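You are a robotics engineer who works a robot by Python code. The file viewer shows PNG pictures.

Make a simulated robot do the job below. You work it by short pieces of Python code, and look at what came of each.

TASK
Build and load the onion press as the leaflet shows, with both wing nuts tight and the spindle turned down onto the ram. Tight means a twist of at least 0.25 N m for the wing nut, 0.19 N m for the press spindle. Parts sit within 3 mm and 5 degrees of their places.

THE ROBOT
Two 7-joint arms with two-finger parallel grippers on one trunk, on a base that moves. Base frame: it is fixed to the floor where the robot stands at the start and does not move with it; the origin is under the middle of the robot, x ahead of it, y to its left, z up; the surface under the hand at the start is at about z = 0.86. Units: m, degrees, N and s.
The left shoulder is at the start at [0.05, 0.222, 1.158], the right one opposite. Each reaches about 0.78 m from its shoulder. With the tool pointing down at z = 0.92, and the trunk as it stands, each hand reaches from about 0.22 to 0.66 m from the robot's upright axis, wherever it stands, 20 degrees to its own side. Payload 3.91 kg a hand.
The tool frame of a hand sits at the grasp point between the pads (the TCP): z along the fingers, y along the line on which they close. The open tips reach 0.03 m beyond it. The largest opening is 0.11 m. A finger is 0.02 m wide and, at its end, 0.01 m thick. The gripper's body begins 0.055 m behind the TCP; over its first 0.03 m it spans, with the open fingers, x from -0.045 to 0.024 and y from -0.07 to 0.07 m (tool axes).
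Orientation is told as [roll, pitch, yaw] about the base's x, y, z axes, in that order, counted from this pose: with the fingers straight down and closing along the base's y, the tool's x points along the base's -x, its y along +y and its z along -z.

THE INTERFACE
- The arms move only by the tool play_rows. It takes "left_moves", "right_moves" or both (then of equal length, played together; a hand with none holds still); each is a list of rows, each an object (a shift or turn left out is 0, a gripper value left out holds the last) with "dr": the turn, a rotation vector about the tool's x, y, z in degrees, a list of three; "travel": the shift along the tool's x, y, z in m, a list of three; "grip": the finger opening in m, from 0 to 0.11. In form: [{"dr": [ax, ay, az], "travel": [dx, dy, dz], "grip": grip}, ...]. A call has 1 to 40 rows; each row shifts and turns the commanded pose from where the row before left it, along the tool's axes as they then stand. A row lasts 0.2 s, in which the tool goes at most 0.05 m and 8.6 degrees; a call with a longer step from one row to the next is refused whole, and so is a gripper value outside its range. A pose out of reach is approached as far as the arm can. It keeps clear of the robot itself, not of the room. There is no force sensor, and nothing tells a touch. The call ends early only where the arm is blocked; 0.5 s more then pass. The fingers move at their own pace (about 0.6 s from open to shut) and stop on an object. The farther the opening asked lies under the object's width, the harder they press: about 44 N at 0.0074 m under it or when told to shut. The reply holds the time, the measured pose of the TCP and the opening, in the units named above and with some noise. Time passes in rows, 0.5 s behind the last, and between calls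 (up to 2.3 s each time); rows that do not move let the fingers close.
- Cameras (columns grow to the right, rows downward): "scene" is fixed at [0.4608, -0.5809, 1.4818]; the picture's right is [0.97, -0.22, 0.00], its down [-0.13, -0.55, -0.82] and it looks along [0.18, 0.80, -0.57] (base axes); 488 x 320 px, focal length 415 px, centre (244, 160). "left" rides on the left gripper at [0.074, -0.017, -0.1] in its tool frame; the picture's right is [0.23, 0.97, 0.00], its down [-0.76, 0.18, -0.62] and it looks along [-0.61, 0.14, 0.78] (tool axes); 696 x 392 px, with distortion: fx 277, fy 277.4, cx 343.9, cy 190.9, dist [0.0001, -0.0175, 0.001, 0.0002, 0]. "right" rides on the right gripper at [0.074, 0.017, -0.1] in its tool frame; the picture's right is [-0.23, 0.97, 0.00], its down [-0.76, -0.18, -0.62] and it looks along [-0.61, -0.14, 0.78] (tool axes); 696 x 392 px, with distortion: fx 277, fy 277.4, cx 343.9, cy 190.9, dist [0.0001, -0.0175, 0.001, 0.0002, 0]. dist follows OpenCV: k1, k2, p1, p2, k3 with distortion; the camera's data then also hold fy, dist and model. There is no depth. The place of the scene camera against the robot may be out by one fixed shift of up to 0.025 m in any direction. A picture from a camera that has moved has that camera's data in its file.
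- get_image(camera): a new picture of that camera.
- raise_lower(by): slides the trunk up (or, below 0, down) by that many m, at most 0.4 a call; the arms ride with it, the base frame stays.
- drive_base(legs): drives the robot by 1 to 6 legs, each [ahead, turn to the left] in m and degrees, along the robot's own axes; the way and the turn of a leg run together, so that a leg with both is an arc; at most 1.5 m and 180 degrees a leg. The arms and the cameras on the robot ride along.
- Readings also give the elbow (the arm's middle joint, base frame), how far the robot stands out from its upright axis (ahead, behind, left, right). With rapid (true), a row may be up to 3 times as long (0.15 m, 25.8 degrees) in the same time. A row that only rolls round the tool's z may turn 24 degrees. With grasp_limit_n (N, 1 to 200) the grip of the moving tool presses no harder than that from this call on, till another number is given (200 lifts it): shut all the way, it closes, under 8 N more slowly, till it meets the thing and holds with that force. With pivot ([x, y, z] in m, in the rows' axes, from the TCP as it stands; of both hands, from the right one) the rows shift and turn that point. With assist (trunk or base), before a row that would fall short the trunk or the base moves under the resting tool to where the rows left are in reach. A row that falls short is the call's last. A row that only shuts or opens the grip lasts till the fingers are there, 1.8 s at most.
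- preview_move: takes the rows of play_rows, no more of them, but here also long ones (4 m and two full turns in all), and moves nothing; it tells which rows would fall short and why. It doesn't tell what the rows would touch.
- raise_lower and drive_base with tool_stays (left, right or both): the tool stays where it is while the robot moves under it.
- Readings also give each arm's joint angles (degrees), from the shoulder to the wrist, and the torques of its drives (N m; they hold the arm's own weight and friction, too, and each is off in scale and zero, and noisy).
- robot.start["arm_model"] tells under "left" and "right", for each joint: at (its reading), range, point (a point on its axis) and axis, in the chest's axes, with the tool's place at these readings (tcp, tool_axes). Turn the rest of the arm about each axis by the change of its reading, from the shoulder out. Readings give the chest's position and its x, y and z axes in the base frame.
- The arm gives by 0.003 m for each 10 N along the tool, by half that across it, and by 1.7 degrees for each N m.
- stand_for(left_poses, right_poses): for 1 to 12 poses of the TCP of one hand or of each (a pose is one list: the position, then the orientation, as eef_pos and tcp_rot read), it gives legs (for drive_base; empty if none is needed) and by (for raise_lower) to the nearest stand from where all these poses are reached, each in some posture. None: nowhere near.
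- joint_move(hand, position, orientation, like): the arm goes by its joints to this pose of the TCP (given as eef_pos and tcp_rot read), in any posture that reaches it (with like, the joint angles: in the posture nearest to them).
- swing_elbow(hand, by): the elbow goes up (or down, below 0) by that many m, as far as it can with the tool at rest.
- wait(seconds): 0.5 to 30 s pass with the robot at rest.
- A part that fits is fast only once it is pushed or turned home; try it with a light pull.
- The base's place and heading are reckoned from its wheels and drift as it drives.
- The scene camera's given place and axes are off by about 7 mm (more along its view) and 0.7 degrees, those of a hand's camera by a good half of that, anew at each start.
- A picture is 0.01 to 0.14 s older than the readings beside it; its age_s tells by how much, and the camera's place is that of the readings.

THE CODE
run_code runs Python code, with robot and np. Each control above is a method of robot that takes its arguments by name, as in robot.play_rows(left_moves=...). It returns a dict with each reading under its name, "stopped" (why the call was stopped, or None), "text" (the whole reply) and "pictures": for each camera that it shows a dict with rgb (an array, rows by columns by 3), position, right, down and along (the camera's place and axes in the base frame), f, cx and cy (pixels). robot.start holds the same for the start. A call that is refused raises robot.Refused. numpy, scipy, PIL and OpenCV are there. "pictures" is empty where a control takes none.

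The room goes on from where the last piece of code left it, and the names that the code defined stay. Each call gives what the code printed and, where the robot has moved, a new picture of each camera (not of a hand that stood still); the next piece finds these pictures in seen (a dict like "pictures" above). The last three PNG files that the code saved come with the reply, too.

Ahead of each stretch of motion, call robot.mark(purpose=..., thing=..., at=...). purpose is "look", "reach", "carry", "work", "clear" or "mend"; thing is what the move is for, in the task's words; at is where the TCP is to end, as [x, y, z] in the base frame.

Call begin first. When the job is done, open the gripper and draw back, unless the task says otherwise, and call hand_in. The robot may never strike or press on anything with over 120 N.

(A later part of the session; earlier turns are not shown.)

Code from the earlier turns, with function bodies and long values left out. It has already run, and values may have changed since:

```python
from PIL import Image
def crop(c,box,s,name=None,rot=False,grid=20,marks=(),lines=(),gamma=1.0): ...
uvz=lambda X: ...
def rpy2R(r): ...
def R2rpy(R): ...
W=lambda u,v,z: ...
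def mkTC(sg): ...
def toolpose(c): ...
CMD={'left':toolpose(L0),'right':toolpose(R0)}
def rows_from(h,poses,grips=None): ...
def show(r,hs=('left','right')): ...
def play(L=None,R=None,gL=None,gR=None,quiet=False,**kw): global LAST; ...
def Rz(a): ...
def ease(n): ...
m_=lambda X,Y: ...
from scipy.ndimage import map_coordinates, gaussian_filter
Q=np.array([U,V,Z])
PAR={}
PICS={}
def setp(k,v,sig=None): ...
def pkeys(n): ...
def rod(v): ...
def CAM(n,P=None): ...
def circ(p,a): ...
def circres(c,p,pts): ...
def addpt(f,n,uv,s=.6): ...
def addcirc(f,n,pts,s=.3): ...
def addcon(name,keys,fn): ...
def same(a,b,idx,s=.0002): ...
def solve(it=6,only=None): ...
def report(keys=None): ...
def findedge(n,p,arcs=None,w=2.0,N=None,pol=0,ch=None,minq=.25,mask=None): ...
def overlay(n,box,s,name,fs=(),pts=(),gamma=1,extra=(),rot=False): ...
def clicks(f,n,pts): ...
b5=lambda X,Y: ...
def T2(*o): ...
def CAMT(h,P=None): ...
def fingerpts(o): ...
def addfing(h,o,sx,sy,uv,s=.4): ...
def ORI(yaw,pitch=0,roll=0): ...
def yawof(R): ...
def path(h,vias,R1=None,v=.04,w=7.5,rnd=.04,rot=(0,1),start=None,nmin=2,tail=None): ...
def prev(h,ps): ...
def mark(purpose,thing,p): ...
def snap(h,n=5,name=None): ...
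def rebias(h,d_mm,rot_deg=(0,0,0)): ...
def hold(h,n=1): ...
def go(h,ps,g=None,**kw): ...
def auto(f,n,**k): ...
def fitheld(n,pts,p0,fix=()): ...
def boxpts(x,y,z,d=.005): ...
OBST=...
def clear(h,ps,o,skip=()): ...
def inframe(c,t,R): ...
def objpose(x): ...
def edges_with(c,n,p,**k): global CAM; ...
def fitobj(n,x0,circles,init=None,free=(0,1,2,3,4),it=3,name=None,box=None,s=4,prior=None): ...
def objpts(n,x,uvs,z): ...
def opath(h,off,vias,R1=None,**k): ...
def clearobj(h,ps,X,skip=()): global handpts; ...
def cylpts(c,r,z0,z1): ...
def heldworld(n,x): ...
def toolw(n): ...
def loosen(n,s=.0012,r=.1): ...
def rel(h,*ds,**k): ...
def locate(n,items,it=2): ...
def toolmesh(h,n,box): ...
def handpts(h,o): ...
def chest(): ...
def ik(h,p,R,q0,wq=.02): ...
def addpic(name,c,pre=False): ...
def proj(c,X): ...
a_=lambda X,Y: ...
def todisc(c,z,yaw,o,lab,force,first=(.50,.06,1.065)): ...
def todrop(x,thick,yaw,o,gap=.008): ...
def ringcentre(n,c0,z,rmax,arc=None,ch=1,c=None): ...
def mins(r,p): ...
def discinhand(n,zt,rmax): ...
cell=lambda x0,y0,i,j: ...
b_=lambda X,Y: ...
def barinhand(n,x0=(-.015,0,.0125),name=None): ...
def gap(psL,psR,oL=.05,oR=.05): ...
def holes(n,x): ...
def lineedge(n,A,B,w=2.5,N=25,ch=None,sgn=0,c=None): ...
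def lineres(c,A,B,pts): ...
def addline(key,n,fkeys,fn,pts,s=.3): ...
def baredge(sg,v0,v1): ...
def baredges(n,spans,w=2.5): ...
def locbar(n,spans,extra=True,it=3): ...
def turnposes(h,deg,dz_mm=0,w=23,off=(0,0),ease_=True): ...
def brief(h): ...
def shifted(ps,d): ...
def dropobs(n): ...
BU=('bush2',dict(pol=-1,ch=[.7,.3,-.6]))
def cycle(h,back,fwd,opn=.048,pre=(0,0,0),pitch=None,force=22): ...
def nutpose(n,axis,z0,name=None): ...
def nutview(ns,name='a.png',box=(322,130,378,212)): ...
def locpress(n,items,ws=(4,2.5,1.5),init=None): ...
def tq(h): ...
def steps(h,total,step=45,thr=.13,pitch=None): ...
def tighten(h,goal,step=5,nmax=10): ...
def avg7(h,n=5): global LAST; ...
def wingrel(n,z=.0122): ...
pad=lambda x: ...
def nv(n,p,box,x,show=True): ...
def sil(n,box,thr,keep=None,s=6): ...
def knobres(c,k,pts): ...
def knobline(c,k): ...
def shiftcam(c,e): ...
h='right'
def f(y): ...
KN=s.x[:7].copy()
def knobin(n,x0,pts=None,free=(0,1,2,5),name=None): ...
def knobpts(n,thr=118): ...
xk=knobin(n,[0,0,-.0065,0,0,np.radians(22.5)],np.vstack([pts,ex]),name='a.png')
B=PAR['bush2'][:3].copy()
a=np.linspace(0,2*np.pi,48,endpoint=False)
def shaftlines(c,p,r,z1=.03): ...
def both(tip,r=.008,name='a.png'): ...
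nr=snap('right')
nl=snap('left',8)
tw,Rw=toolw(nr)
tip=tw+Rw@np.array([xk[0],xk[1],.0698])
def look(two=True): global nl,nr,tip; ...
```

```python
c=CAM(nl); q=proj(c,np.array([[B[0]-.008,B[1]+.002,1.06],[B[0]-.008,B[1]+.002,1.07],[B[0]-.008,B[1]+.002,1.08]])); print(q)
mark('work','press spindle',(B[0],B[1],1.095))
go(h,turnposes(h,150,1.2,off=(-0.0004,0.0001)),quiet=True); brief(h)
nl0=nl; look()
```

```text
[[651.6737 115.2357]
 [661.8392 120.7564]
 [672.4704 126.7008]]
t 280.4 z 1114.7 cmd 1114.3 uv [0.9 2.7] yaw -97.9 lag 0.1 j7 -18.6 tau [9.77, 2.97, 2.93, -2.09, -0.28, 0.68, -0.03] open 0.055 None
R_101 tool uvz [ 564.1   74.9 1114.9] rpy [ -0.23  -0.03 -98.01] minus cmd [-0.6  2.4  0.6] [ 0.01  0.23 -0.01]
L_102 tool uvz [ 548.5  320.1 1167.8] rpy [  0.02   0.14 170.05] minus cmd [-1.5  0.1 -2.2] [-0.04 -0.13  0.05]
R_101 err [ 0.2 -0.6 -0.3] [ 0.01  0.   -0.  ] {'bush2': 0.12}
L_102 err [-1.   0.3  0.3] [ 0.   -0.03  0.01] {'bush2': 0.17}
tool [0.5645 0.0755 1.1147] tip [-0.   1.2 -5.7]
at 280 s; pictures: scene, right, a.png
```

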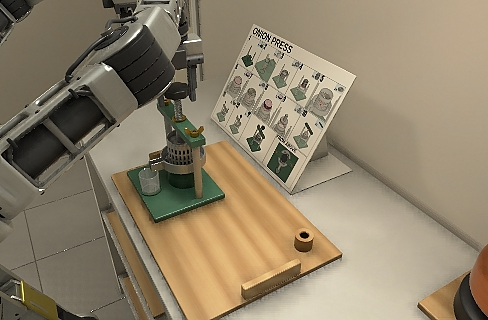

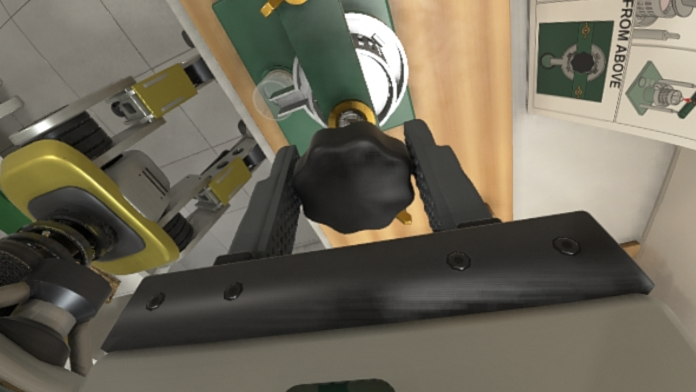

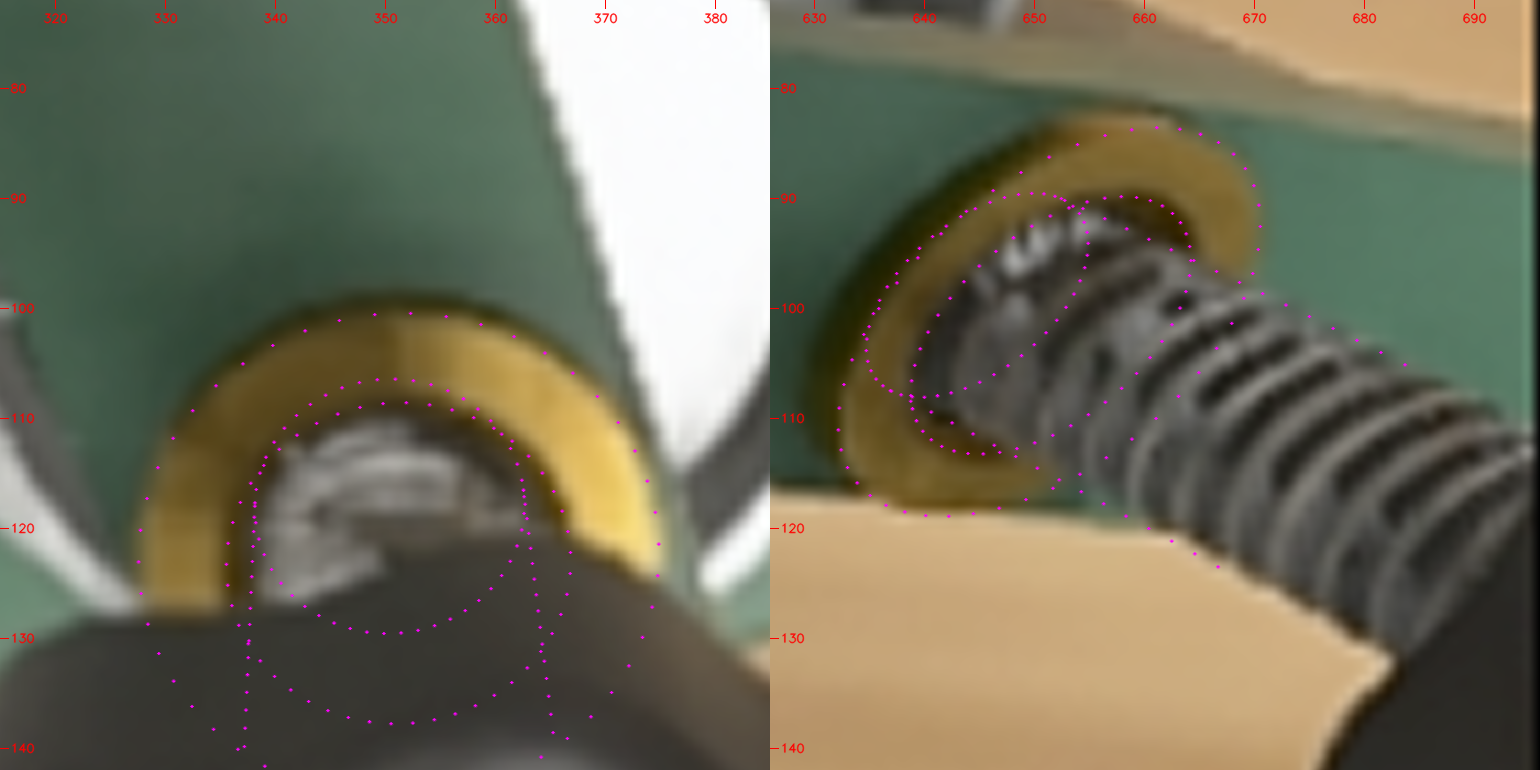

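```python
go(h,shifted(turnposes(h,180,2.0,off=(-0.0012,0.0001)),(0.3,1.4,0)),quiet=True); brief(h)
look()
print(uvz(CMD[h][0]+CMD[h][1]@np.array([-0.0012,0.0001,0])))
```

```text
t 282.5 z 1112.4 cmd 1112.3 uv [0.1 0.2] yaw 82.1 lag 0.1 j7 152.6 tau [9.8, 3.18, 2.95, -4.13, 0.23, -0.24, 0.04] open 0.055 None
R_103 tool uvz [ 563.4   72.4 1113.8] rpy [-0.24 -0.06 82.12] minus cmd [-1.4  0.9  1.5] [ 0.03 -0.25  0.12]
L_104 tool uvz [ 548.8  318.6 1168.6] rpy [ -0.02   0.07 169.95] minus cmd [-1.2 -1.4 -1.4] [ 0.01 -0.07 -0.05]
R_103 err [-0.6 -0.6 -0. ] [ 0.01 -0.01 -0.  ] {'bush2': 0.09}
L_104 err [-1.5 -0.   0.6] [ 0.01 -0.05 -0.01] {'bush2': 0.14}
tool [0.5639 0.0716 1.1134] tip [-0.1 -1.4 -7.1]
[0.5649 0.0727 1.1123]
at 283 s; pictures: scene, right, a.png
```

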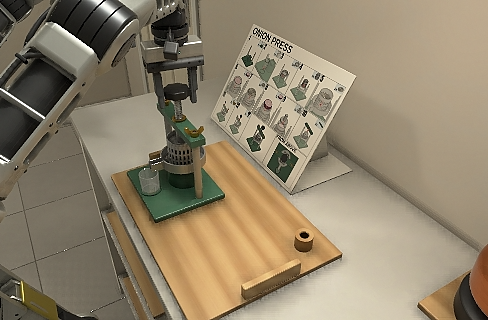

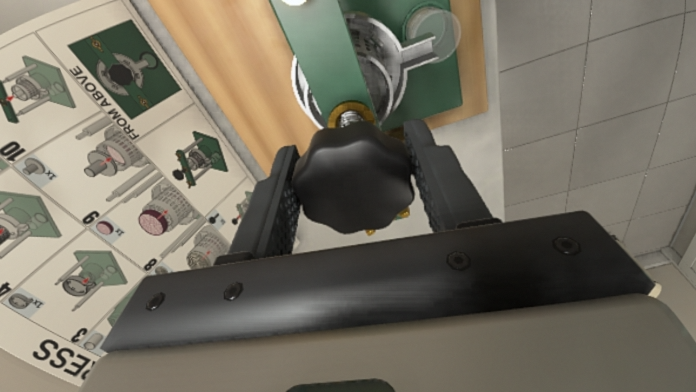

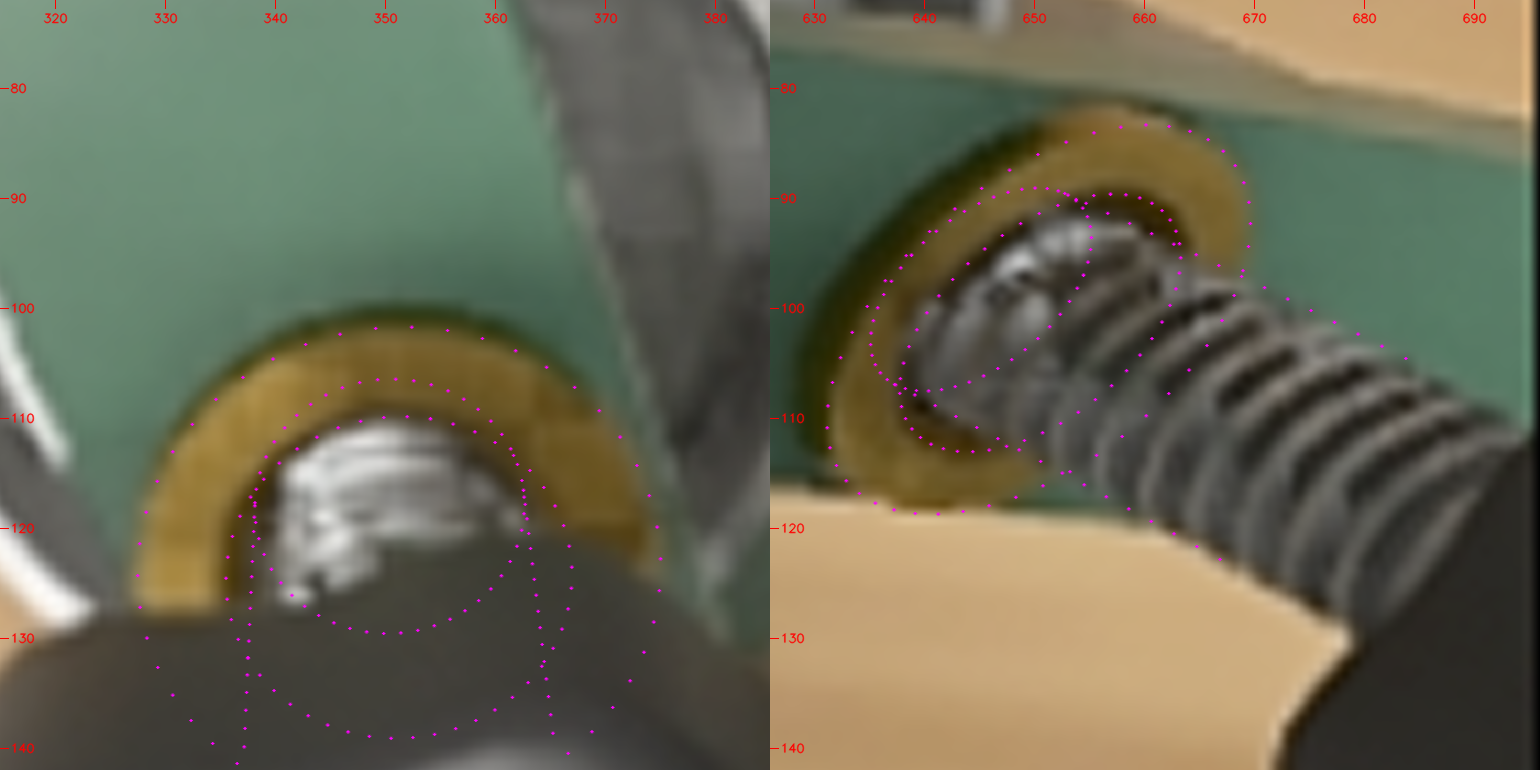

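```python
totS=330
r=cycle(h,315,315,opn=.068,pre=(0.1,1.2,1.2),pitch=4.0,force=30); totS+=315
nr=snap('right'); nl=snap('left',8)
pts=knobpts(nr)
Image.fromarray(np.hstack([crop(PICS[nr],(270,70,440,240),5,None,grid=20,gamma=.6),crop(PICS[nl],(611,65,696,150),10,None,grid=10,gamma=.7)])).save('a.png')
```

```text
t 290.8 z 1109.5 cmd 1110.0 uv [-0.6  2.2] yaw 81.9 lag -0.1 j7 153.2 tau [12.7, 5.22, 4.65, -6.22, -0.18, 0.04, -0.1] open 0.0555 None
R_105 tool uvz [ 565.1   73.1 1109.8] rpy [ 0.26 -0.06 82.1 ] minus cmd [ 0.1  0.4 -0.2] [0.1  0.25 0.1 ]
L_106 tool uvz [ 547.9  320.9 1169.5] rpy [ -0.05   0.01 169.91] minus cmd [-2.1  0.9 -0.5] [ 0.05 -0.02 -0.09]
at 291 s; pictures: scene, right, a.png
```

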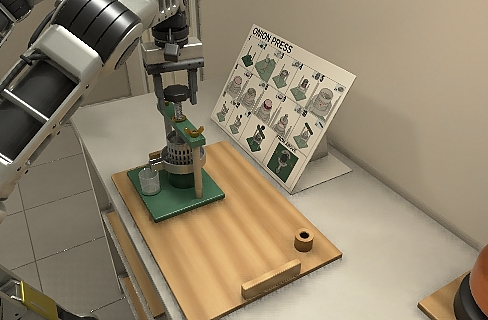

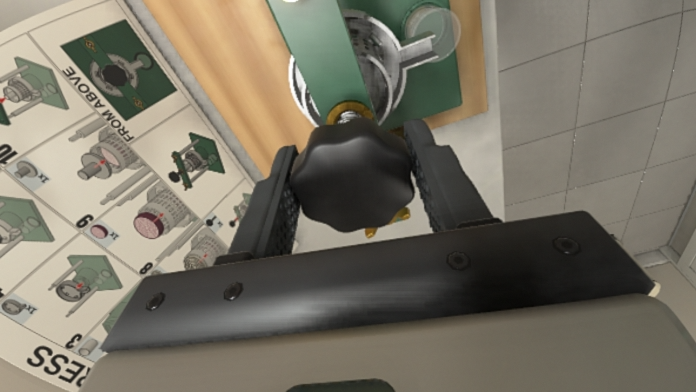

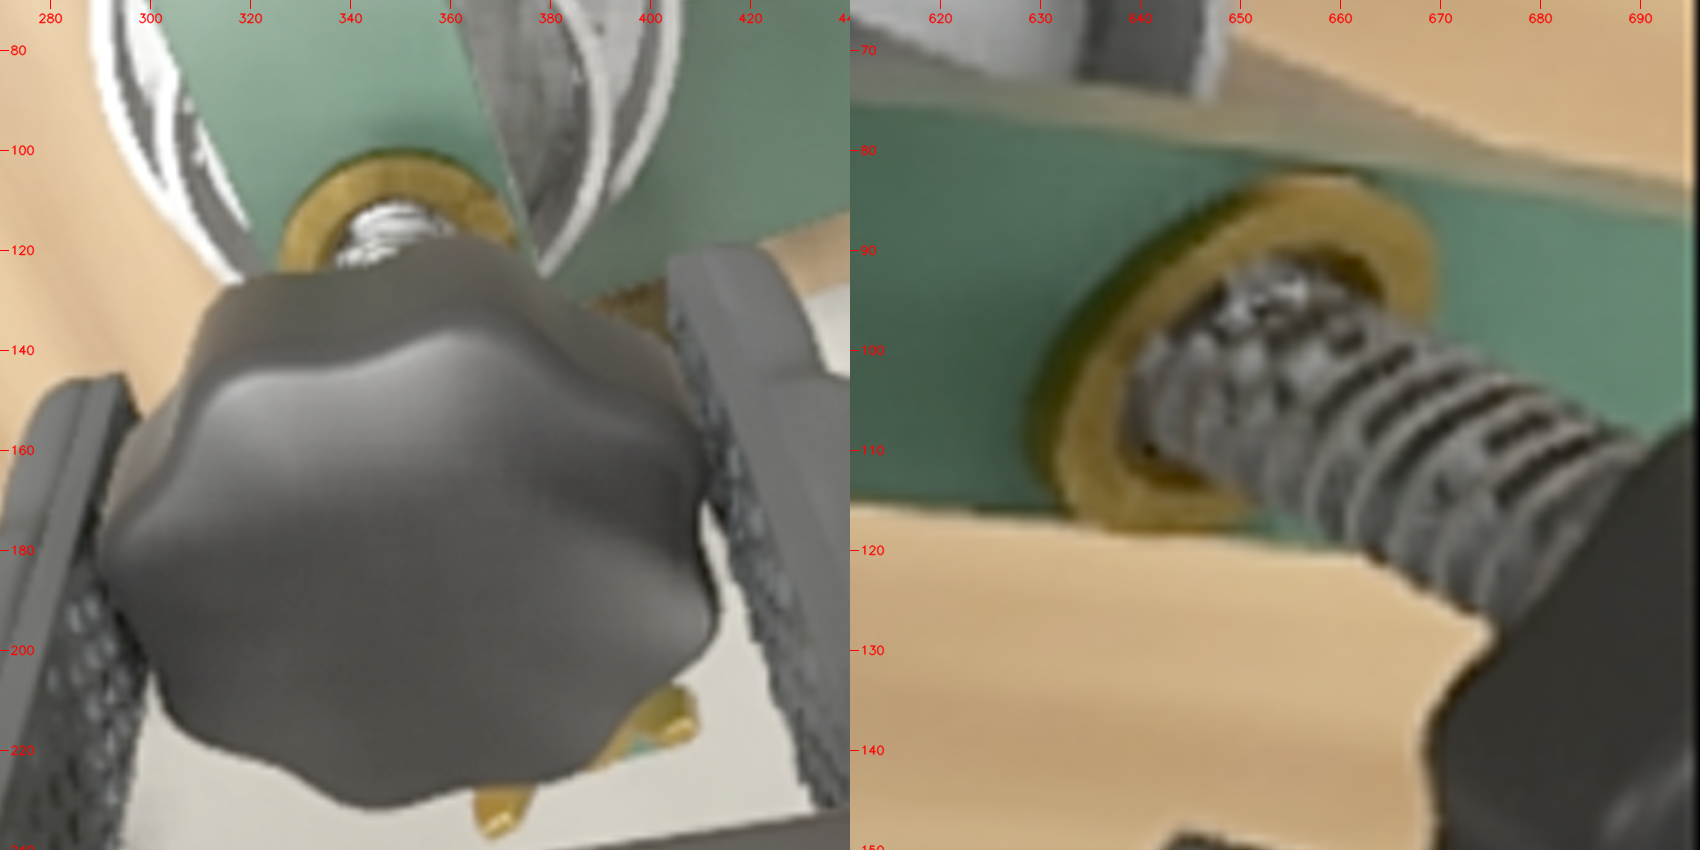

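```python
def knobfit(n,x0,name=None,free=(0,1,2,5)):
    """edges searched along the model's normals, far side of the top and near side of the underside"""
    x=np.array(x0,float); img=gaussian_filter(PICS[n]['rgb'].astype(np.float32),(.6,.6,0))[...,:2].mean(2)
    for w in(5,2.5):
        c=inframe(CAMT(PICS[n]['cam']),*objpose(x)); k=np.r_[0,0,0,KN[3:6],x[5]]
        th=np.radians(np.arange(0,360,3.)); a0=np.arctan2(c['position'][1],c['position'][0]); d=np.degrees((th-a0+np.pi)%(2*np.pi)-np.pi)
        pts=[]
        for z,sel in((0,np.abs(d)>125),(-KN[3],(np.abs(d)<62))):
            t=th[sel]; f=lambda t:proj(c,np.stack([(k[4]+k[5]*np.cos(8*(t-k[6])))*np.cos(t),(k[4]+k[5]*np.cos(8*(t-k[6])))*np.sin(t),z+0*t],-1))
            q=f(t); tt=f(t+1e-3)-q; tt/=np.linalg.norm(tt,axis=1)[:,None]; nn=np.c_[tt[:,1],-tt[:,0]]
            if np.mean(np.sum(nn*(q-proj(c,np.array([0,0,z]))),1))<0: nn=-nn
            s_=np.arange(-w-.5,w+.51,.125)
            for qi,ni in zip(q,nn):
                xy=qi+s_[:,None]*ni; pr=map_coordinates(img,[xy[:,1],xy[:,0]],order=1); g=pr[8:]-pr[:-8]; i=np.argmax(g)
                if g[i]>12 and 0<i<len(g)-1: pts.append(qi+s_[4+i]*ni)
        x=knobin(n,x,np.array(pts),free=free,name=name)
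    return x
for k in('R_97','R_101','R_103',nr):
    x=knobfit(k,xk,name='a.png')
    locpress(k,[('bush2',dict(BU[1],arcs=[(-85,85)]))])
    c,R=heldworld(k,x[:5]); tw,Rw=toolw(k); print(k,'knob top - bush',np.round((c-B)*1000,1),'tool-bush',np.round((tw-B)*1000,1))
```

```text
knob in hand [-0.25  0.12 -6.97] tilt [0. 0.] lobes 22.2 med 0.61
knob in hand [-0.22  0.15 -7.02] tilt [0. 0.] lobes 22.2 med 0.5
R_97 err [ 0.2 -0.5 -0.2] [0.01 0.01 0.  ] {'bush2': 0.11}
R_97 knob top - bush [-1.2 -1.2 76.2] tool-bush [-1.3 -1.5 69.2]
knob in hand [-0.18  0.27 -7.1 ] tilt [0. 0.] lobes 22.0 med 0.64
knob in hand [-0.17  0.28 -7.14] tilt [0. 0.] lobes 21.9 med 0.61
R_101 err [ 0.2 -0.6 -0.2] [0.01 0.   0.  ] {'bush2': 0.01}
R_101 knob top - bush [ 0.6  1.6 71.2] tool-bush [ 0.3  1.8 64. ]
knob in hand [ 0.01  0.26 -7.29] tilt [0. 0.] lobes 22.2 med 0.63
knob in hand [-0.04  0.23 -7.24] tilt [0. 0.] lobes 22.1 med 0.47
R_103 err [-0.6 -0.6 -0.1] [ 0.01 -0.01 -0.  ] {'bush2': 0.03}
R_103 knob top - bush [-0.6 -2.  70. ] tool-bush [-0.4 -2.1 62.8]
knob in hand [ 1.82  0.16 -7.91] tilt [0. 0.] lobes 22.8 med 0.59
knob in hand [ 1.82  0.15 -7.94] tilt [0. 0.] lobes 23.0 med 0.64
R_105 err [ 0.9 -0.2  0. ] [0.   0.02 0.  ] {'bush2': 0.12}
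R_105 knob top - bush [-0.4 -2.2 66.9] tool-bush [-0.1 -0.4 59. ]
at 291 s; pictures: a.png
```

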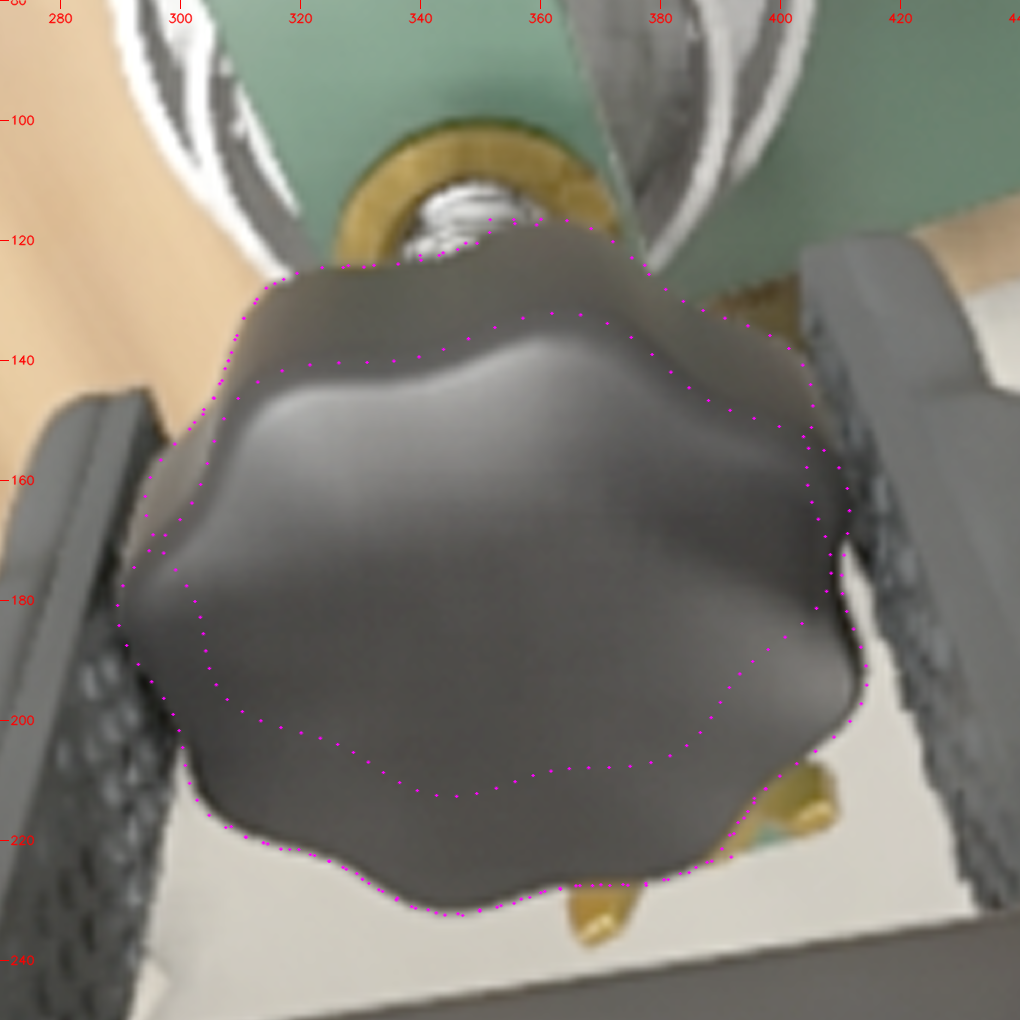

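```python
for i in range(3):
    r=cycle(h,315,315,opn=.068,pre=(0,0,1.5),pitch=4.0,force=30); totS+=315
    if r['stopped'] or tq(h)>.15: print('halt'); break
nr=snap('right'); nl=snap('left',8)
x=knobfit(nr,[.001,0,-.003,0,0,np.radians(22.5)])
locpress(nr,[('bush2',dict(BU[1],arcs=[(-85,85)]))])
c,R=heldworld(nr,x[:5]); print(totS,'knob top - bush',np.round((c-B)*1000,1),'tip z',round(c[2]*1000-76.5,1))
sc=snap('scene',8)
Image.fromarray(np.hstack([crop(PICS[sc],(140,70,225,155),10,None,grid=20,gamma=.7),crop(PICS[nl],(596,40,696,150),850/110,None,grid=10,gamma=.7)[:850]])).save('a.png')
```

```text
t 298.8 z 1109.2 cmd 1108.0 uv [-0.7  1.9] yaw 81.7 lag -0.3 j7 153.3 tau [11.32, 4.64, 3.24, -5.23, -0.12, 0.01, 0.08] open 0.0555 None
t 306.7 z 1107.0 cmd 1106.0 uv [-0.1  1. ] yaw 81.8 lag -0.2 j7 153.7 tau [11.54, 4.81, 3.54, -5.95, -0.06, -0.09, 0.02] open 0.0555 None
t 314.6 z 1106.5 cmd 1104.0 uv [-0.1  1. ] yaw 81.8 lag -0.2 j7 153.9 tau [10.7, 3.87, 3.78, -4.65, 0.01, -0.5, 0.09] open 0.0554 None
R_107 tool uvz [ 565.2   73.4 1107.7] rpy [ 0.12  0.02 81.95] minus cmd [0.3 0.7 3.7] [-0.    0.12 -0.05]
L_108 tool uvz [ 547.5  320.5 1169.8] rpy [ -0.07   0.03 169.91] minus cmd [-2.5  0.5 -0.2] [ 0.06 -0.04 -0.09]
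knob in hand [1.11 0.06 0.26] tilt [0. 0.] lobes 22.4 med 0.57
knob in hand [1.   0.03 0.55] tilt [0. 0.] lobes 22.5 med 0.58
R_107 err [ 0.8 -0.9 -0.2] [0.02 0.02 0.  ] {'bush2': 0.06}
1590 knob top - bush [-0.3 -1.8 56.1] tip z 1030.2
at 315 s; pictures: scene, a.png
```

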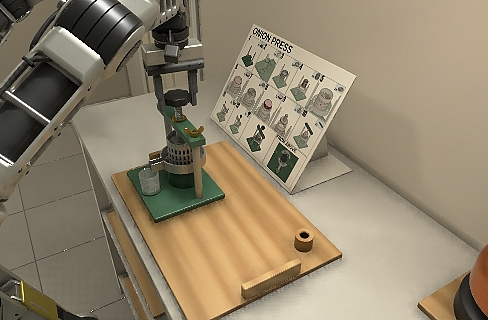

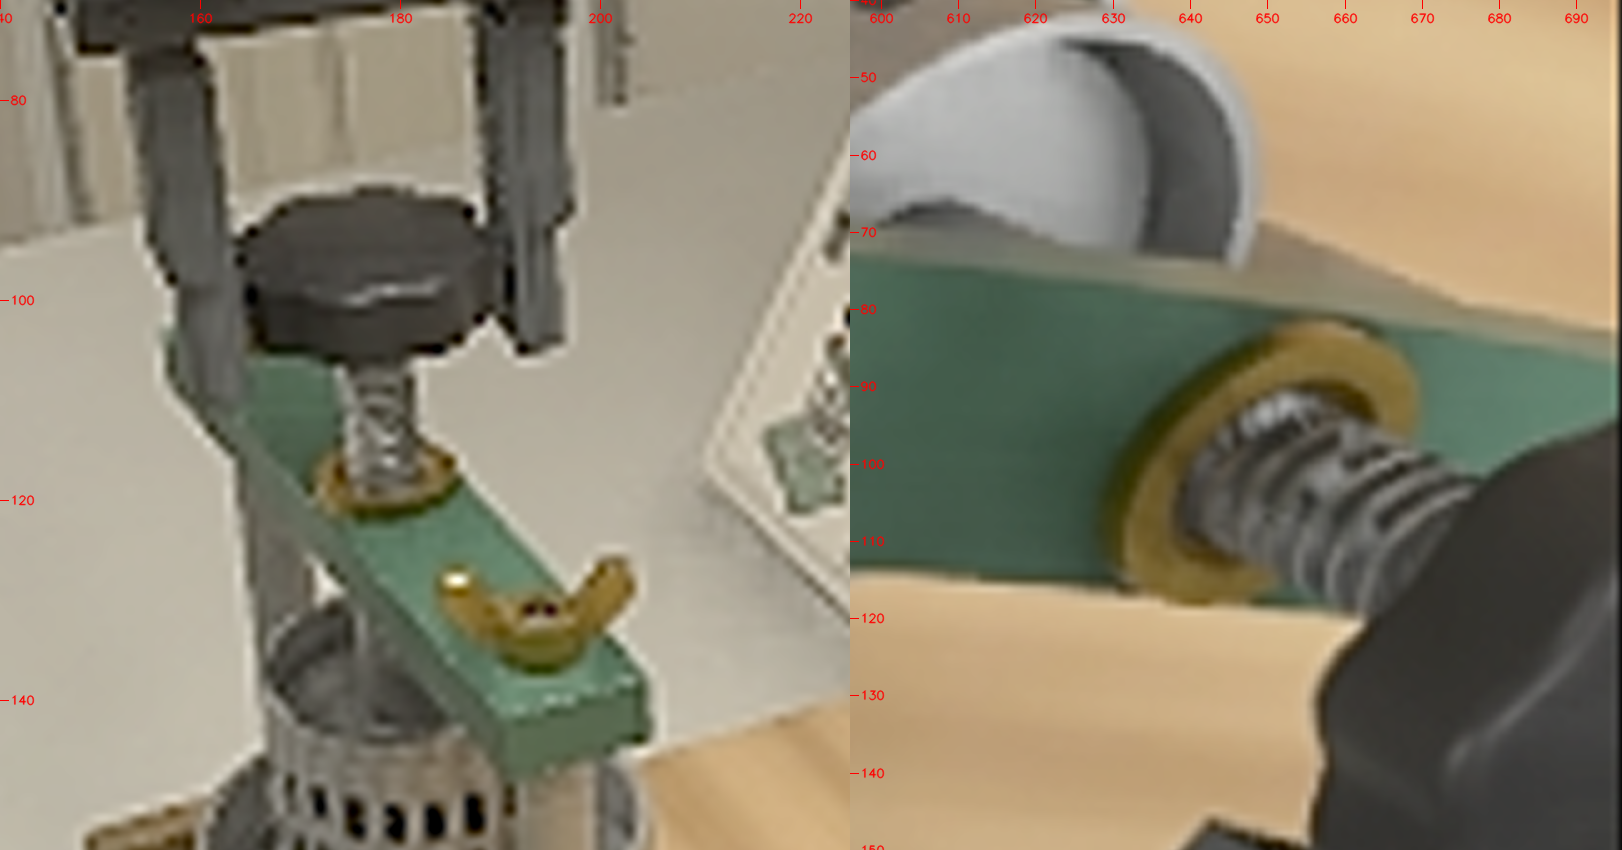

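```python
r=cycle(h,315,240,opn=.068,pre=(0,0,1.0),pitch=4.0,force=30); totS+=240
if tq(h)<.14:
    d,hit=steps(h,75,step=75,thr=.14,pitch=4.0); totS+=d
def spin():
    global nr,nl,xk2
    nr=snap('right'); nl=snap('left',8)
    xk2=knobfit(nr,xk2)
    locpress(nr,[('bush2',dict(BU[1],arcs=[(-80,80)]))])
    c,R=heldworld(nr,xk2[:5]); print(totS,'knob top - bush',np.round((c-B)*1000,1),'tip z',round(c[2]*1000-76.5,1))
    Image.fromarray(np.hstack([crop(PICS[nr],(260,40,440,240),4.25,None,grid=20,gamma=.7),crop(PICS[nl],(556,10,696,150),850/140,None,grid=10,gamma=.7)[:850]])).save('a.png')
xk2=x.copy(); spin()
```

```text
t 322.2 z 1104.0 cmd 1102.3 uv [-0.1  1.2] yaw 158.4 lag 1.4 j7 82.2 tau [10.43, 4.77, 3.63, -4.85, -0.42, 0.06, 0.77] open 0.0528 None
R_110 tool uvz [ 563.5   74.6 1104.8] rpy [ -0.14  -0.04 158.53] minus cmd [-1.5  1.9  2.5] [ 0.14 -0.02  1.53]
L_111 tool uvz [ 547.6  320.9 1169.6] rpy [ -0.05   0.03 169.91] minus cmd [-2.4  0.9 -0.4] [ 0.04 -0.04 -0.09]
knob in hand [2.46 0.29 0.82] tilt [0. 0.] lobes 5.6 med 0.32
knob in hand [2.57 0.17 0.71] tilt [0. 0.] lobes 5.8 med 0.62
R_110 err [ 1.5  0.1 -0. ] [-0.    0.03  0.01] {'bush2': 0.13}
1830 knob top - bush [ 0.6 -1.5 53.5] tip z 1027.7
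at 322 s; pictures: scene, right, a.png
```

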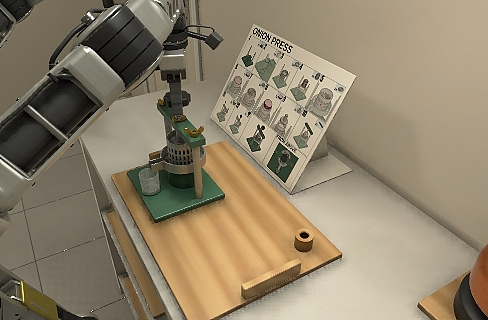

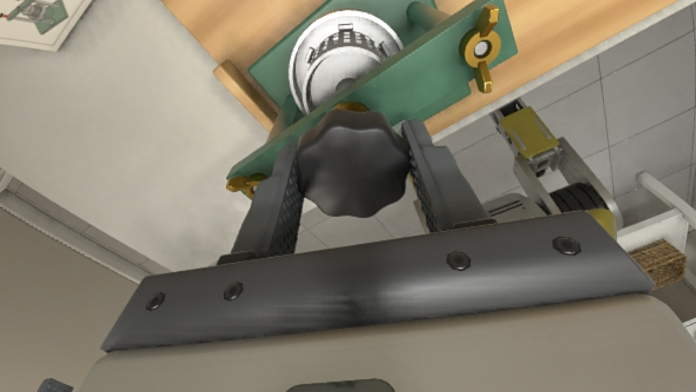

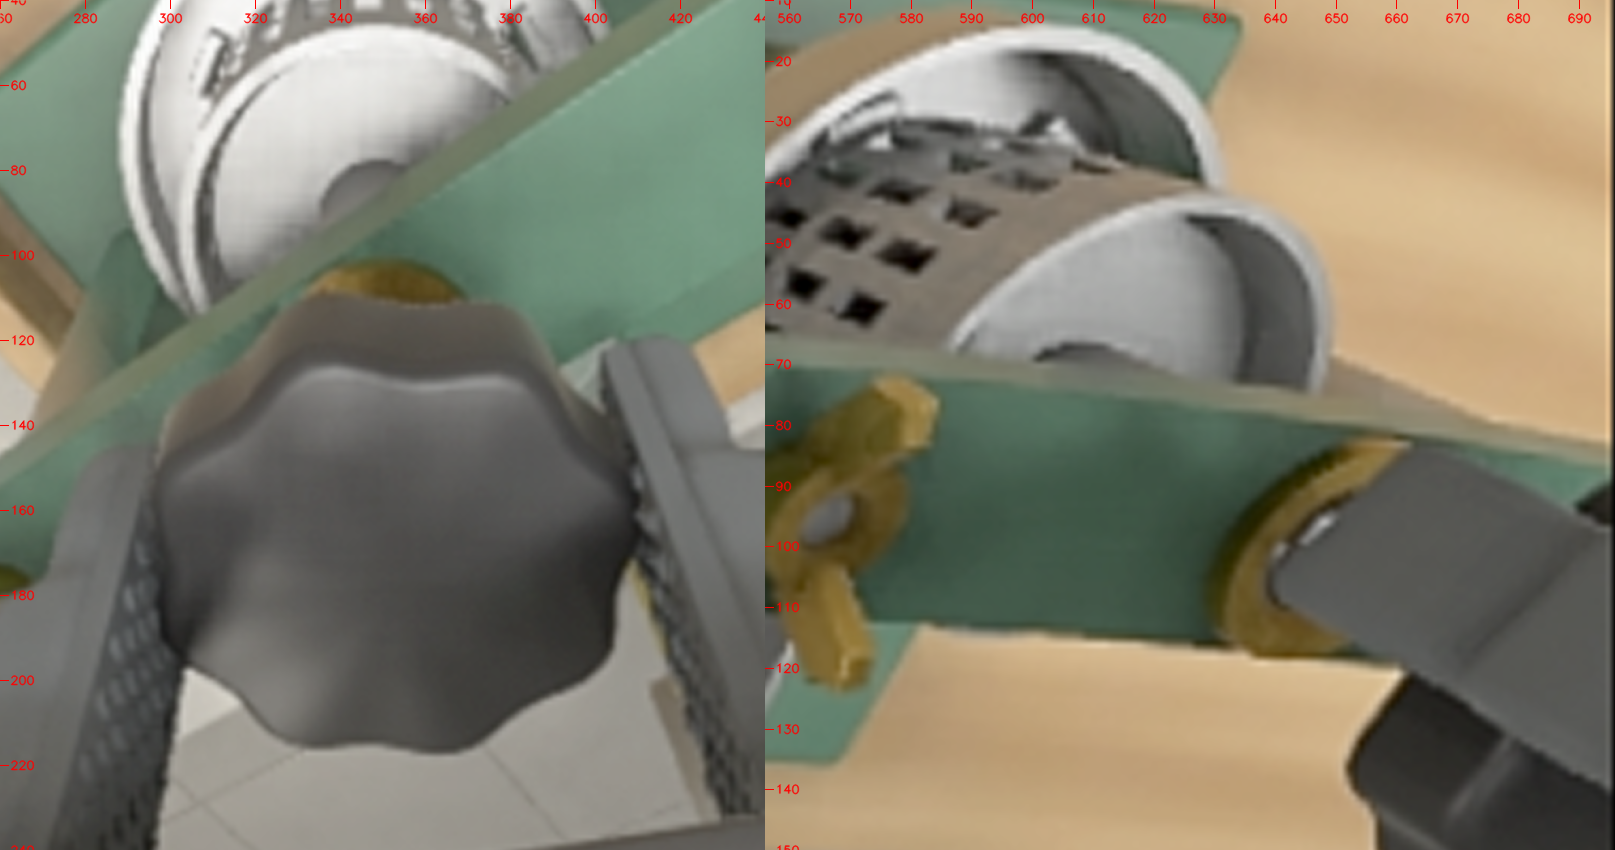

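```python
ct=CAMT('right'); T=np.array([B[0],B[1],1.028]); res=[]
for u in(.36,.39,.42):
  for v in(-.14,-.10,-.06,-.02):
    for z in(1.03,1.06,1.09):
      for yw in(100,110,120,130):
        R=Q@ORI(yw); t=np.array([u,v,z]); q=proj(ct,(R.T@(T-t))[None])[0]; cp=t+R@ct['position']; d=T-cp
        hid=(.016/abs(d[0])*np.hypot(d[0],d[1])-.008)*(-d[2])/np.hypot(d[0],d[1])
        if 12<q[0]<88 and 20<q[1]<370: res.append((round(hid*1000,1),u,v,z,yw,np.round(q),round(np.linalg.norm(d),3)))
res.sort(key=lambda r:r[0])
for r in res[:14]: print(r)
print(PAR.get('barg'))
```

```text
(np.float64(5.0), 0.36, -0.02, 1.03, 100, array([ 69., 298.]), np.float64(0.284))
(np.float64(5.4), 0.36, -0.02, 1.03, 110, array([ 16., 266.]), np.float64(0.274))
(np.float64(5.7), 0.36, -0.06, 1.03, 110, array([ 47., 300.]), np.float64(0.3))
(np.float64(6.0), 0.36, -0.1, 1.03, 110, array([ 73., 326.]), np.float64(0.329))
(np.float64(6.5), 0.36, -0.1, 1.03, 120, array([ 15., 297.]), np.float64(0.319))
(np.float64(6.7), 0.39, -0.02, 1.03, 110, array([ 60., 271.]), np.float64(0.254))
(np.float64(6.8), 0.36, -0.14, 1.03, 120, array([ 35., 322.]), np.float64(0.351))
(np.float64(7.0), 0.36, -0.02, 1.06, 110, array([ 50., 232.]), np.float64(0.287))
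(np.float64(7.1), 0.39, -0.06, 1.03, 110, array([ 88., 304.]), np.float64(0.282))
(np.float64(7.4), 0.36, -0.06, 1.06, 110, array([ 75., 266.]), np.float64(0.312))
(np.float64(7.9), 0.39, -0.06, 1.03, 120, array([ 36., 275.]), np.float64(0.273))
(np.float64(8.0), 0.36, -0.06, 1.06, 120, array([ 25., 231.]), np.float64(0.302))
(np.float64(8.3), 0.39, -0.1, 1.03, 120, array([ 56., 305.]), np.float64(0.304))
(np.float64(8.4), 0.36, -0.1, 1.06, 120, array([ 44., 264.]), np.float64(0.33))
[ 0.0159 -0.0045  0.0009]
at 322 s; pictures: none, as the robot has not moved
```

```python
OBST['knob']=(B[0],B[1],1.105,.028)
E=(0.37,-0.075,1.005); yw=111
R=Q@ORI(yw); t=np.array(E); print(proj(ct,(R.T@(T-t))[None])[0]); cp=t+R@ct['position']; d=T-cp; print('hid',(.016/abs(d[0])*np.hypot(d[0],d[1])-.008)*(-d[2])/np.hypot(d[0],d[1]))
p=uvz(CMD[h][0])
tr=path(h,[(p[0],p[1],1.175),(0.43,-0.04,1.15),E],ORI(yw),v=.04,w=7,rnd=[.025,.07],rot=(.1,1))
print(len(tr),[(tuple(int(x) for x in np.round(uvz(p)*1000)),round(yawof(R))) for p,R in tr])
c1=clear(h,tr,.070); ok=prev(h,tr); print(gap([CMD['left']]*len(tr),tr))
if ok and c1>.004:
    mark('clear','press spindle',E)
    go(h,hold(h)+tr,[.070]+[None]*len(tr))
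    nr=snap('right',8); nl=snap('left',8); sc=snap('scene',8)
    q=proj(CAM(nr),T[None])[0]; print(q)
    Image.fromarray(np.clip(PICS[nr]['rgb'],0,255).astype(np.uint8)).resize((1392,784),Image.LANCZOS).save('a.png')
    crop(PICS[nr],(int(q[0])-55,int(q[1])-50,int(q[0])+55,int(q[1])+50),9,'b.png',grid=10,gamma=.7)
    crop(PICS[sc],(120,70,240,235),6,'c.png',grid=20,gamma=.8)
```

```text
[ 41.235  342.0896]
hid 0.004778039580376684
14 [((565, 73, 1108), 157), ((565, 73, 1123), 157), ((565, 73, 1150), 156), ((548, 58, 1172), 151), ((520, 35, 1167), 146), ((492, 12, 1161), 141), ((464, -11, 1154), 137), ((438, -31, 1138), 132), ((417, -47, 1113), 127), ((401, -57, 1081), 122), ((388, -65, 1048), 117), ((378, -70, 1024), 114), ((372, -74, 1010), 112), ((370, -75, 1005), 111)]
clear {'postL': (31, 'finger'), 'postR': (30, 'finger'), 'knob': (6, 'finger'), 'bar0': (33, 'finger'), 'bar1': (27, 'finger'), 'bar2': (27, 'finger'), 'bar3': (27, 'finger'), 'bar4': (27, 'finger'), 'bar5': (23, 'finger'), 'bar6': (27, 'finger'), 'bar7': (27, 'finger'), 'bar8': (31, 'finger'), 'nutL': (16, 'finger'), 'nutR': (14, 'finger')}
preview 14 every row is in reach
gap between hands 121
0.12079601564197479
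t 326.5 stopped None chest [0.1145, 0.0139, 1.1662]
  right uvz [ 0.3691 -0.0739  1.0073] cmd [ 0.37  -0.075  1.005] rot [0.0, -0.1, 126.9] cmd [  0.   0. 127.] open 0.0698 
    q [140.4, 11.0, -124.2, 132.1, -56.6, 46.9, 158.4] tau [6.09, 1.14, 3.06, -2.65, -0.28, -0.03, 0.01]
R_112 tool uvz [ 369.3  -74.9 1008.6] rpy [ -0.03  -0.05 111.  ] minus cmd [-0.7  0.1  3.6] [ 0.06 -0.01  0.  ]
L_113 tool uvz [ 547.6  320.9 1169.6] rpy [ -0.05   0.02 169.92] minus cmd [-2.4  0.9 -0.4] [ 0.04 -0.03 -0.08]
[ 43.8738 336.6685]
at 327 s; pictures: scene, right, a.png, b.png, c.png
```

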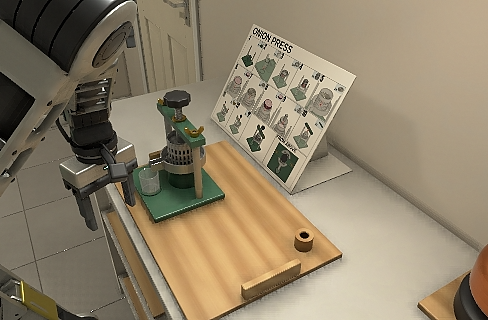

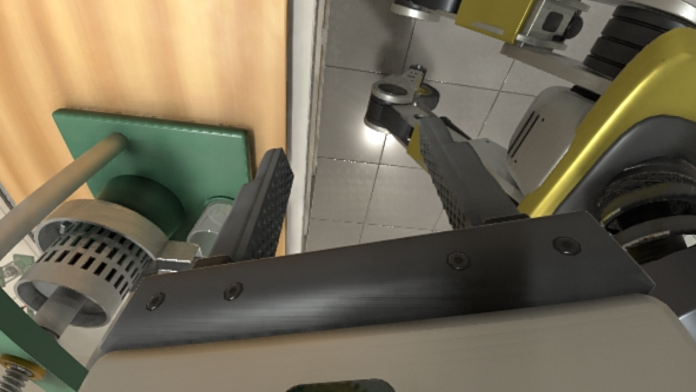

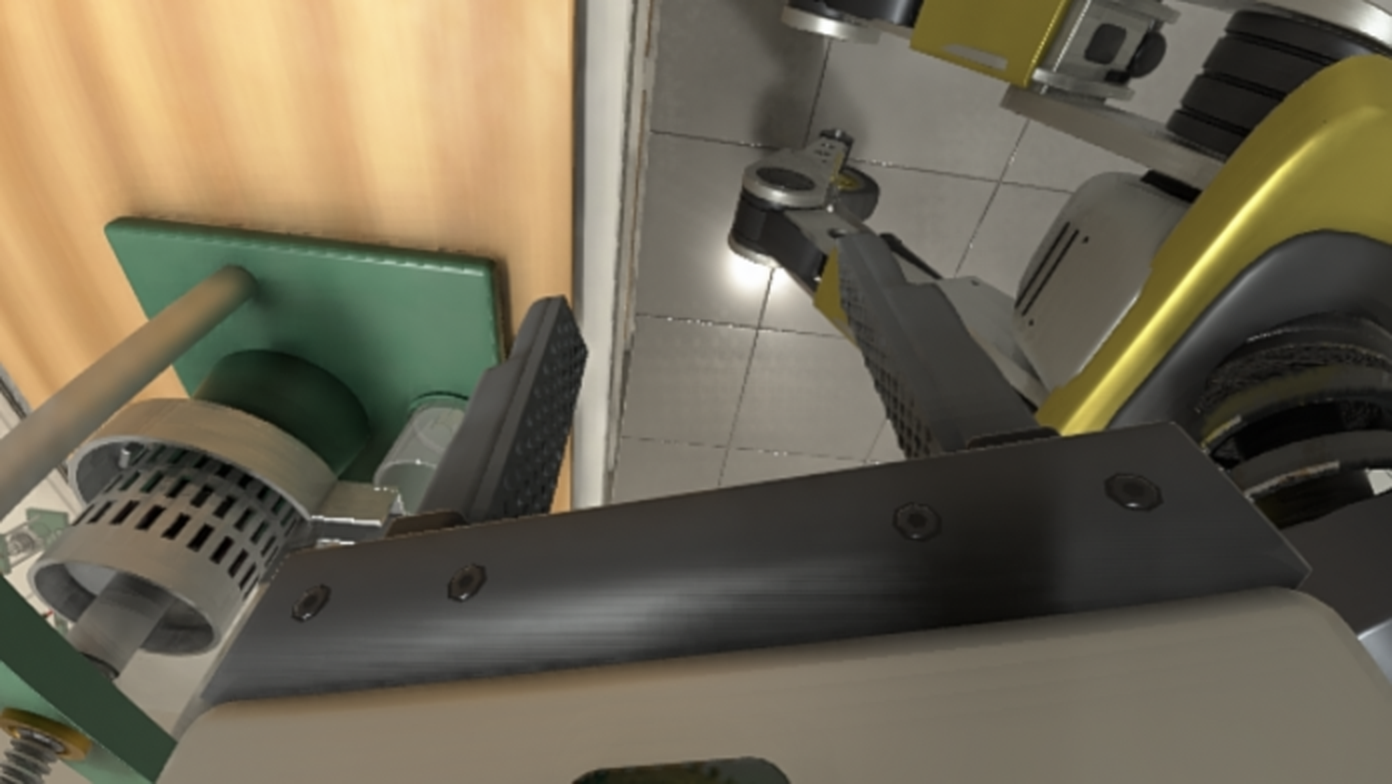

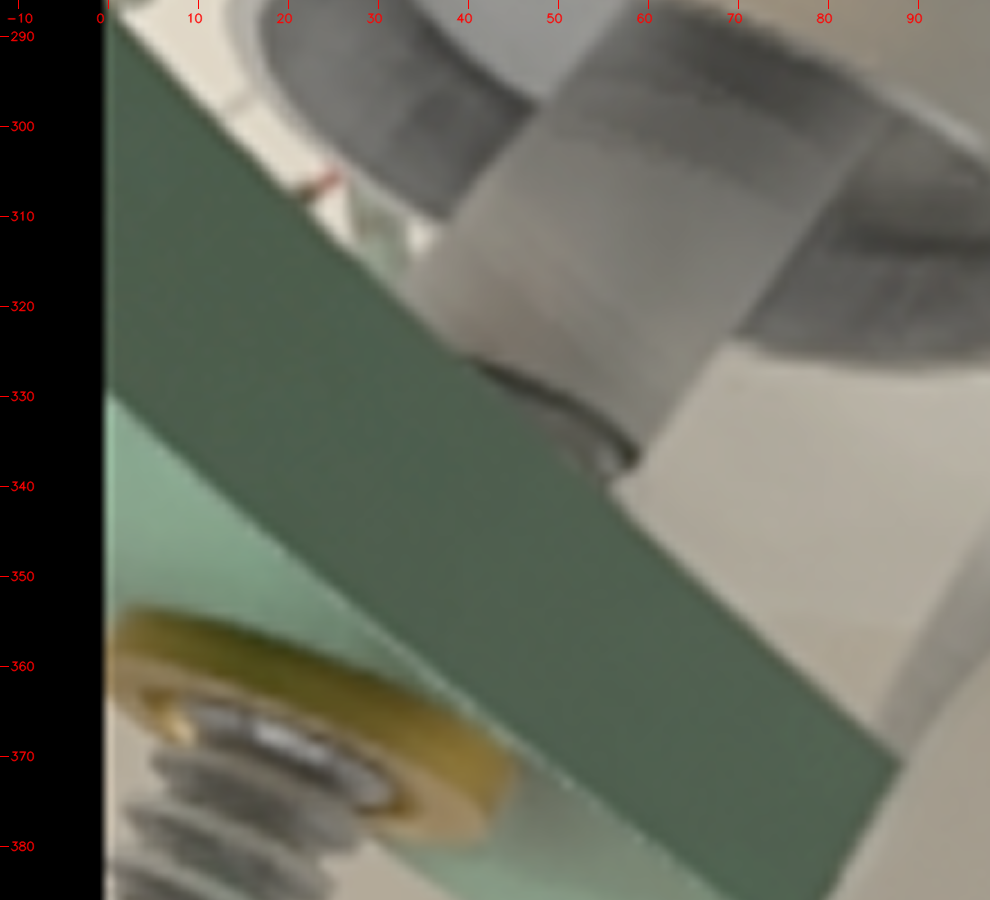

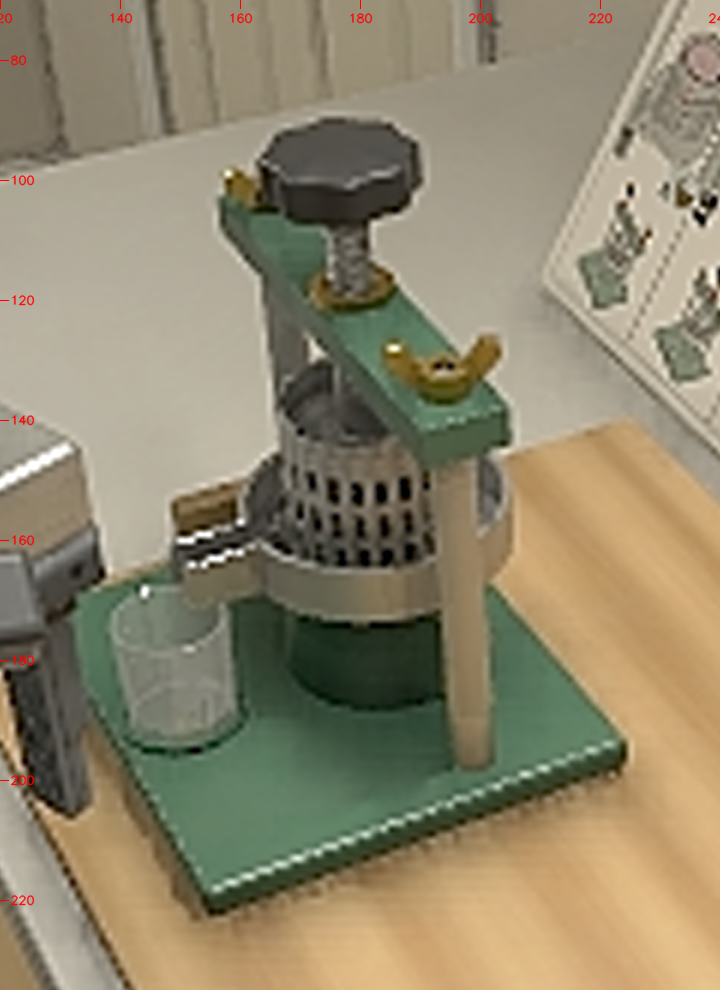

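```python
box=(430,0,696,160)
Image.fromarray(np.vstack([crop(PICS['L_80'],box,4,None,grid=20,gamma=.8),crop(PICS[nl],box,4,None,grid=20,gamma=.8)])).save('a.png')
crop(PICS[sc],(205,15,365,200),6,'b.png',grid=0,gamma=1)
locpress(nl,[('bush2',dict(BU[1],arcs=[(-90,90)]))])
fs=[k for k in PAR if not k.startswith(('p_','m_')) and len(PAR[k])==4]; print({k:np.round(PAR[k]*1000,1).tolist() for k in fs})
```

```text
L_113 err [-0.3 -1.1 -0.1] [ 0.03 -0.   -0.03] {'bush2': 0.12}
{'bask': [674.1, 13.6, 935.8, 34.0], 'pan': [683.1, -112.5, 902.6, 50.9], 'cup': [541.1, -232.9, 918.8, 21.4], 'cupb': [541.1, -232.9, 877.4, 21.2], 'ped': [564.6, 73.7, 931.8, 33.3], 'pedb': [564.6, 73.8, 888.9, 39.5], 'ramd': [670.6, 153.9, 881.2, 29.5], 'bush': [600.7, -158.9, 894.4, 15.0], 'cmB': [546.0, -159.2, 881.6, 29.2], 'cmA': [545.6, -81.5, 881.5, 29.3], 'coB': [466.0, -232.8, 886.7, 26.9], 'shL': [564.0, 151.7, 1031.4, 7.8], 'shR': [565.1, -4.4, 1031.4, 7.9], 'pani': [683.1, -112.4, 902.6, 47.7], 'panf': [683.2, -112.5, 883.7, 47.8], 'pbR': [565.3, -4.3, 889.0, 8.0], 'baski': [674.0, 13.6, 935.8, 31.2], 'pan2': [564.8, 73.6, 961.5, 51.0], 'pan2i': [564.9, 73.6, 961.5, 47.7], 'pan2f': [564.8, 73.7, 942.4, 47.9], 'tipL': [564.0, 151.7, 1054.9, 3.0], 'ramt': [670.5, 154.0, 913.4, 9.5], 'coA': [465.7, -82.1, 886.7, 26.9], 'b2': [565.7, 73.6, 1004.4, 34.0], 'b2i': [565.7, 73.6, 1004.4, 31.4], 'tipR': [564.9, -4.4, 1054.6, 2.8], 'hubA': [464.9, -172.7, 883.4, 8.6], 'hubB': [677.4, 80.5, 883.4, 8.5], 'bush2': [564.2, 73.7, 1050.7, 15.1], 'hoL': [564.1, 151.7, 1046.2, 5.1]}
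at 327 s; pictures: a.png, b.png
```

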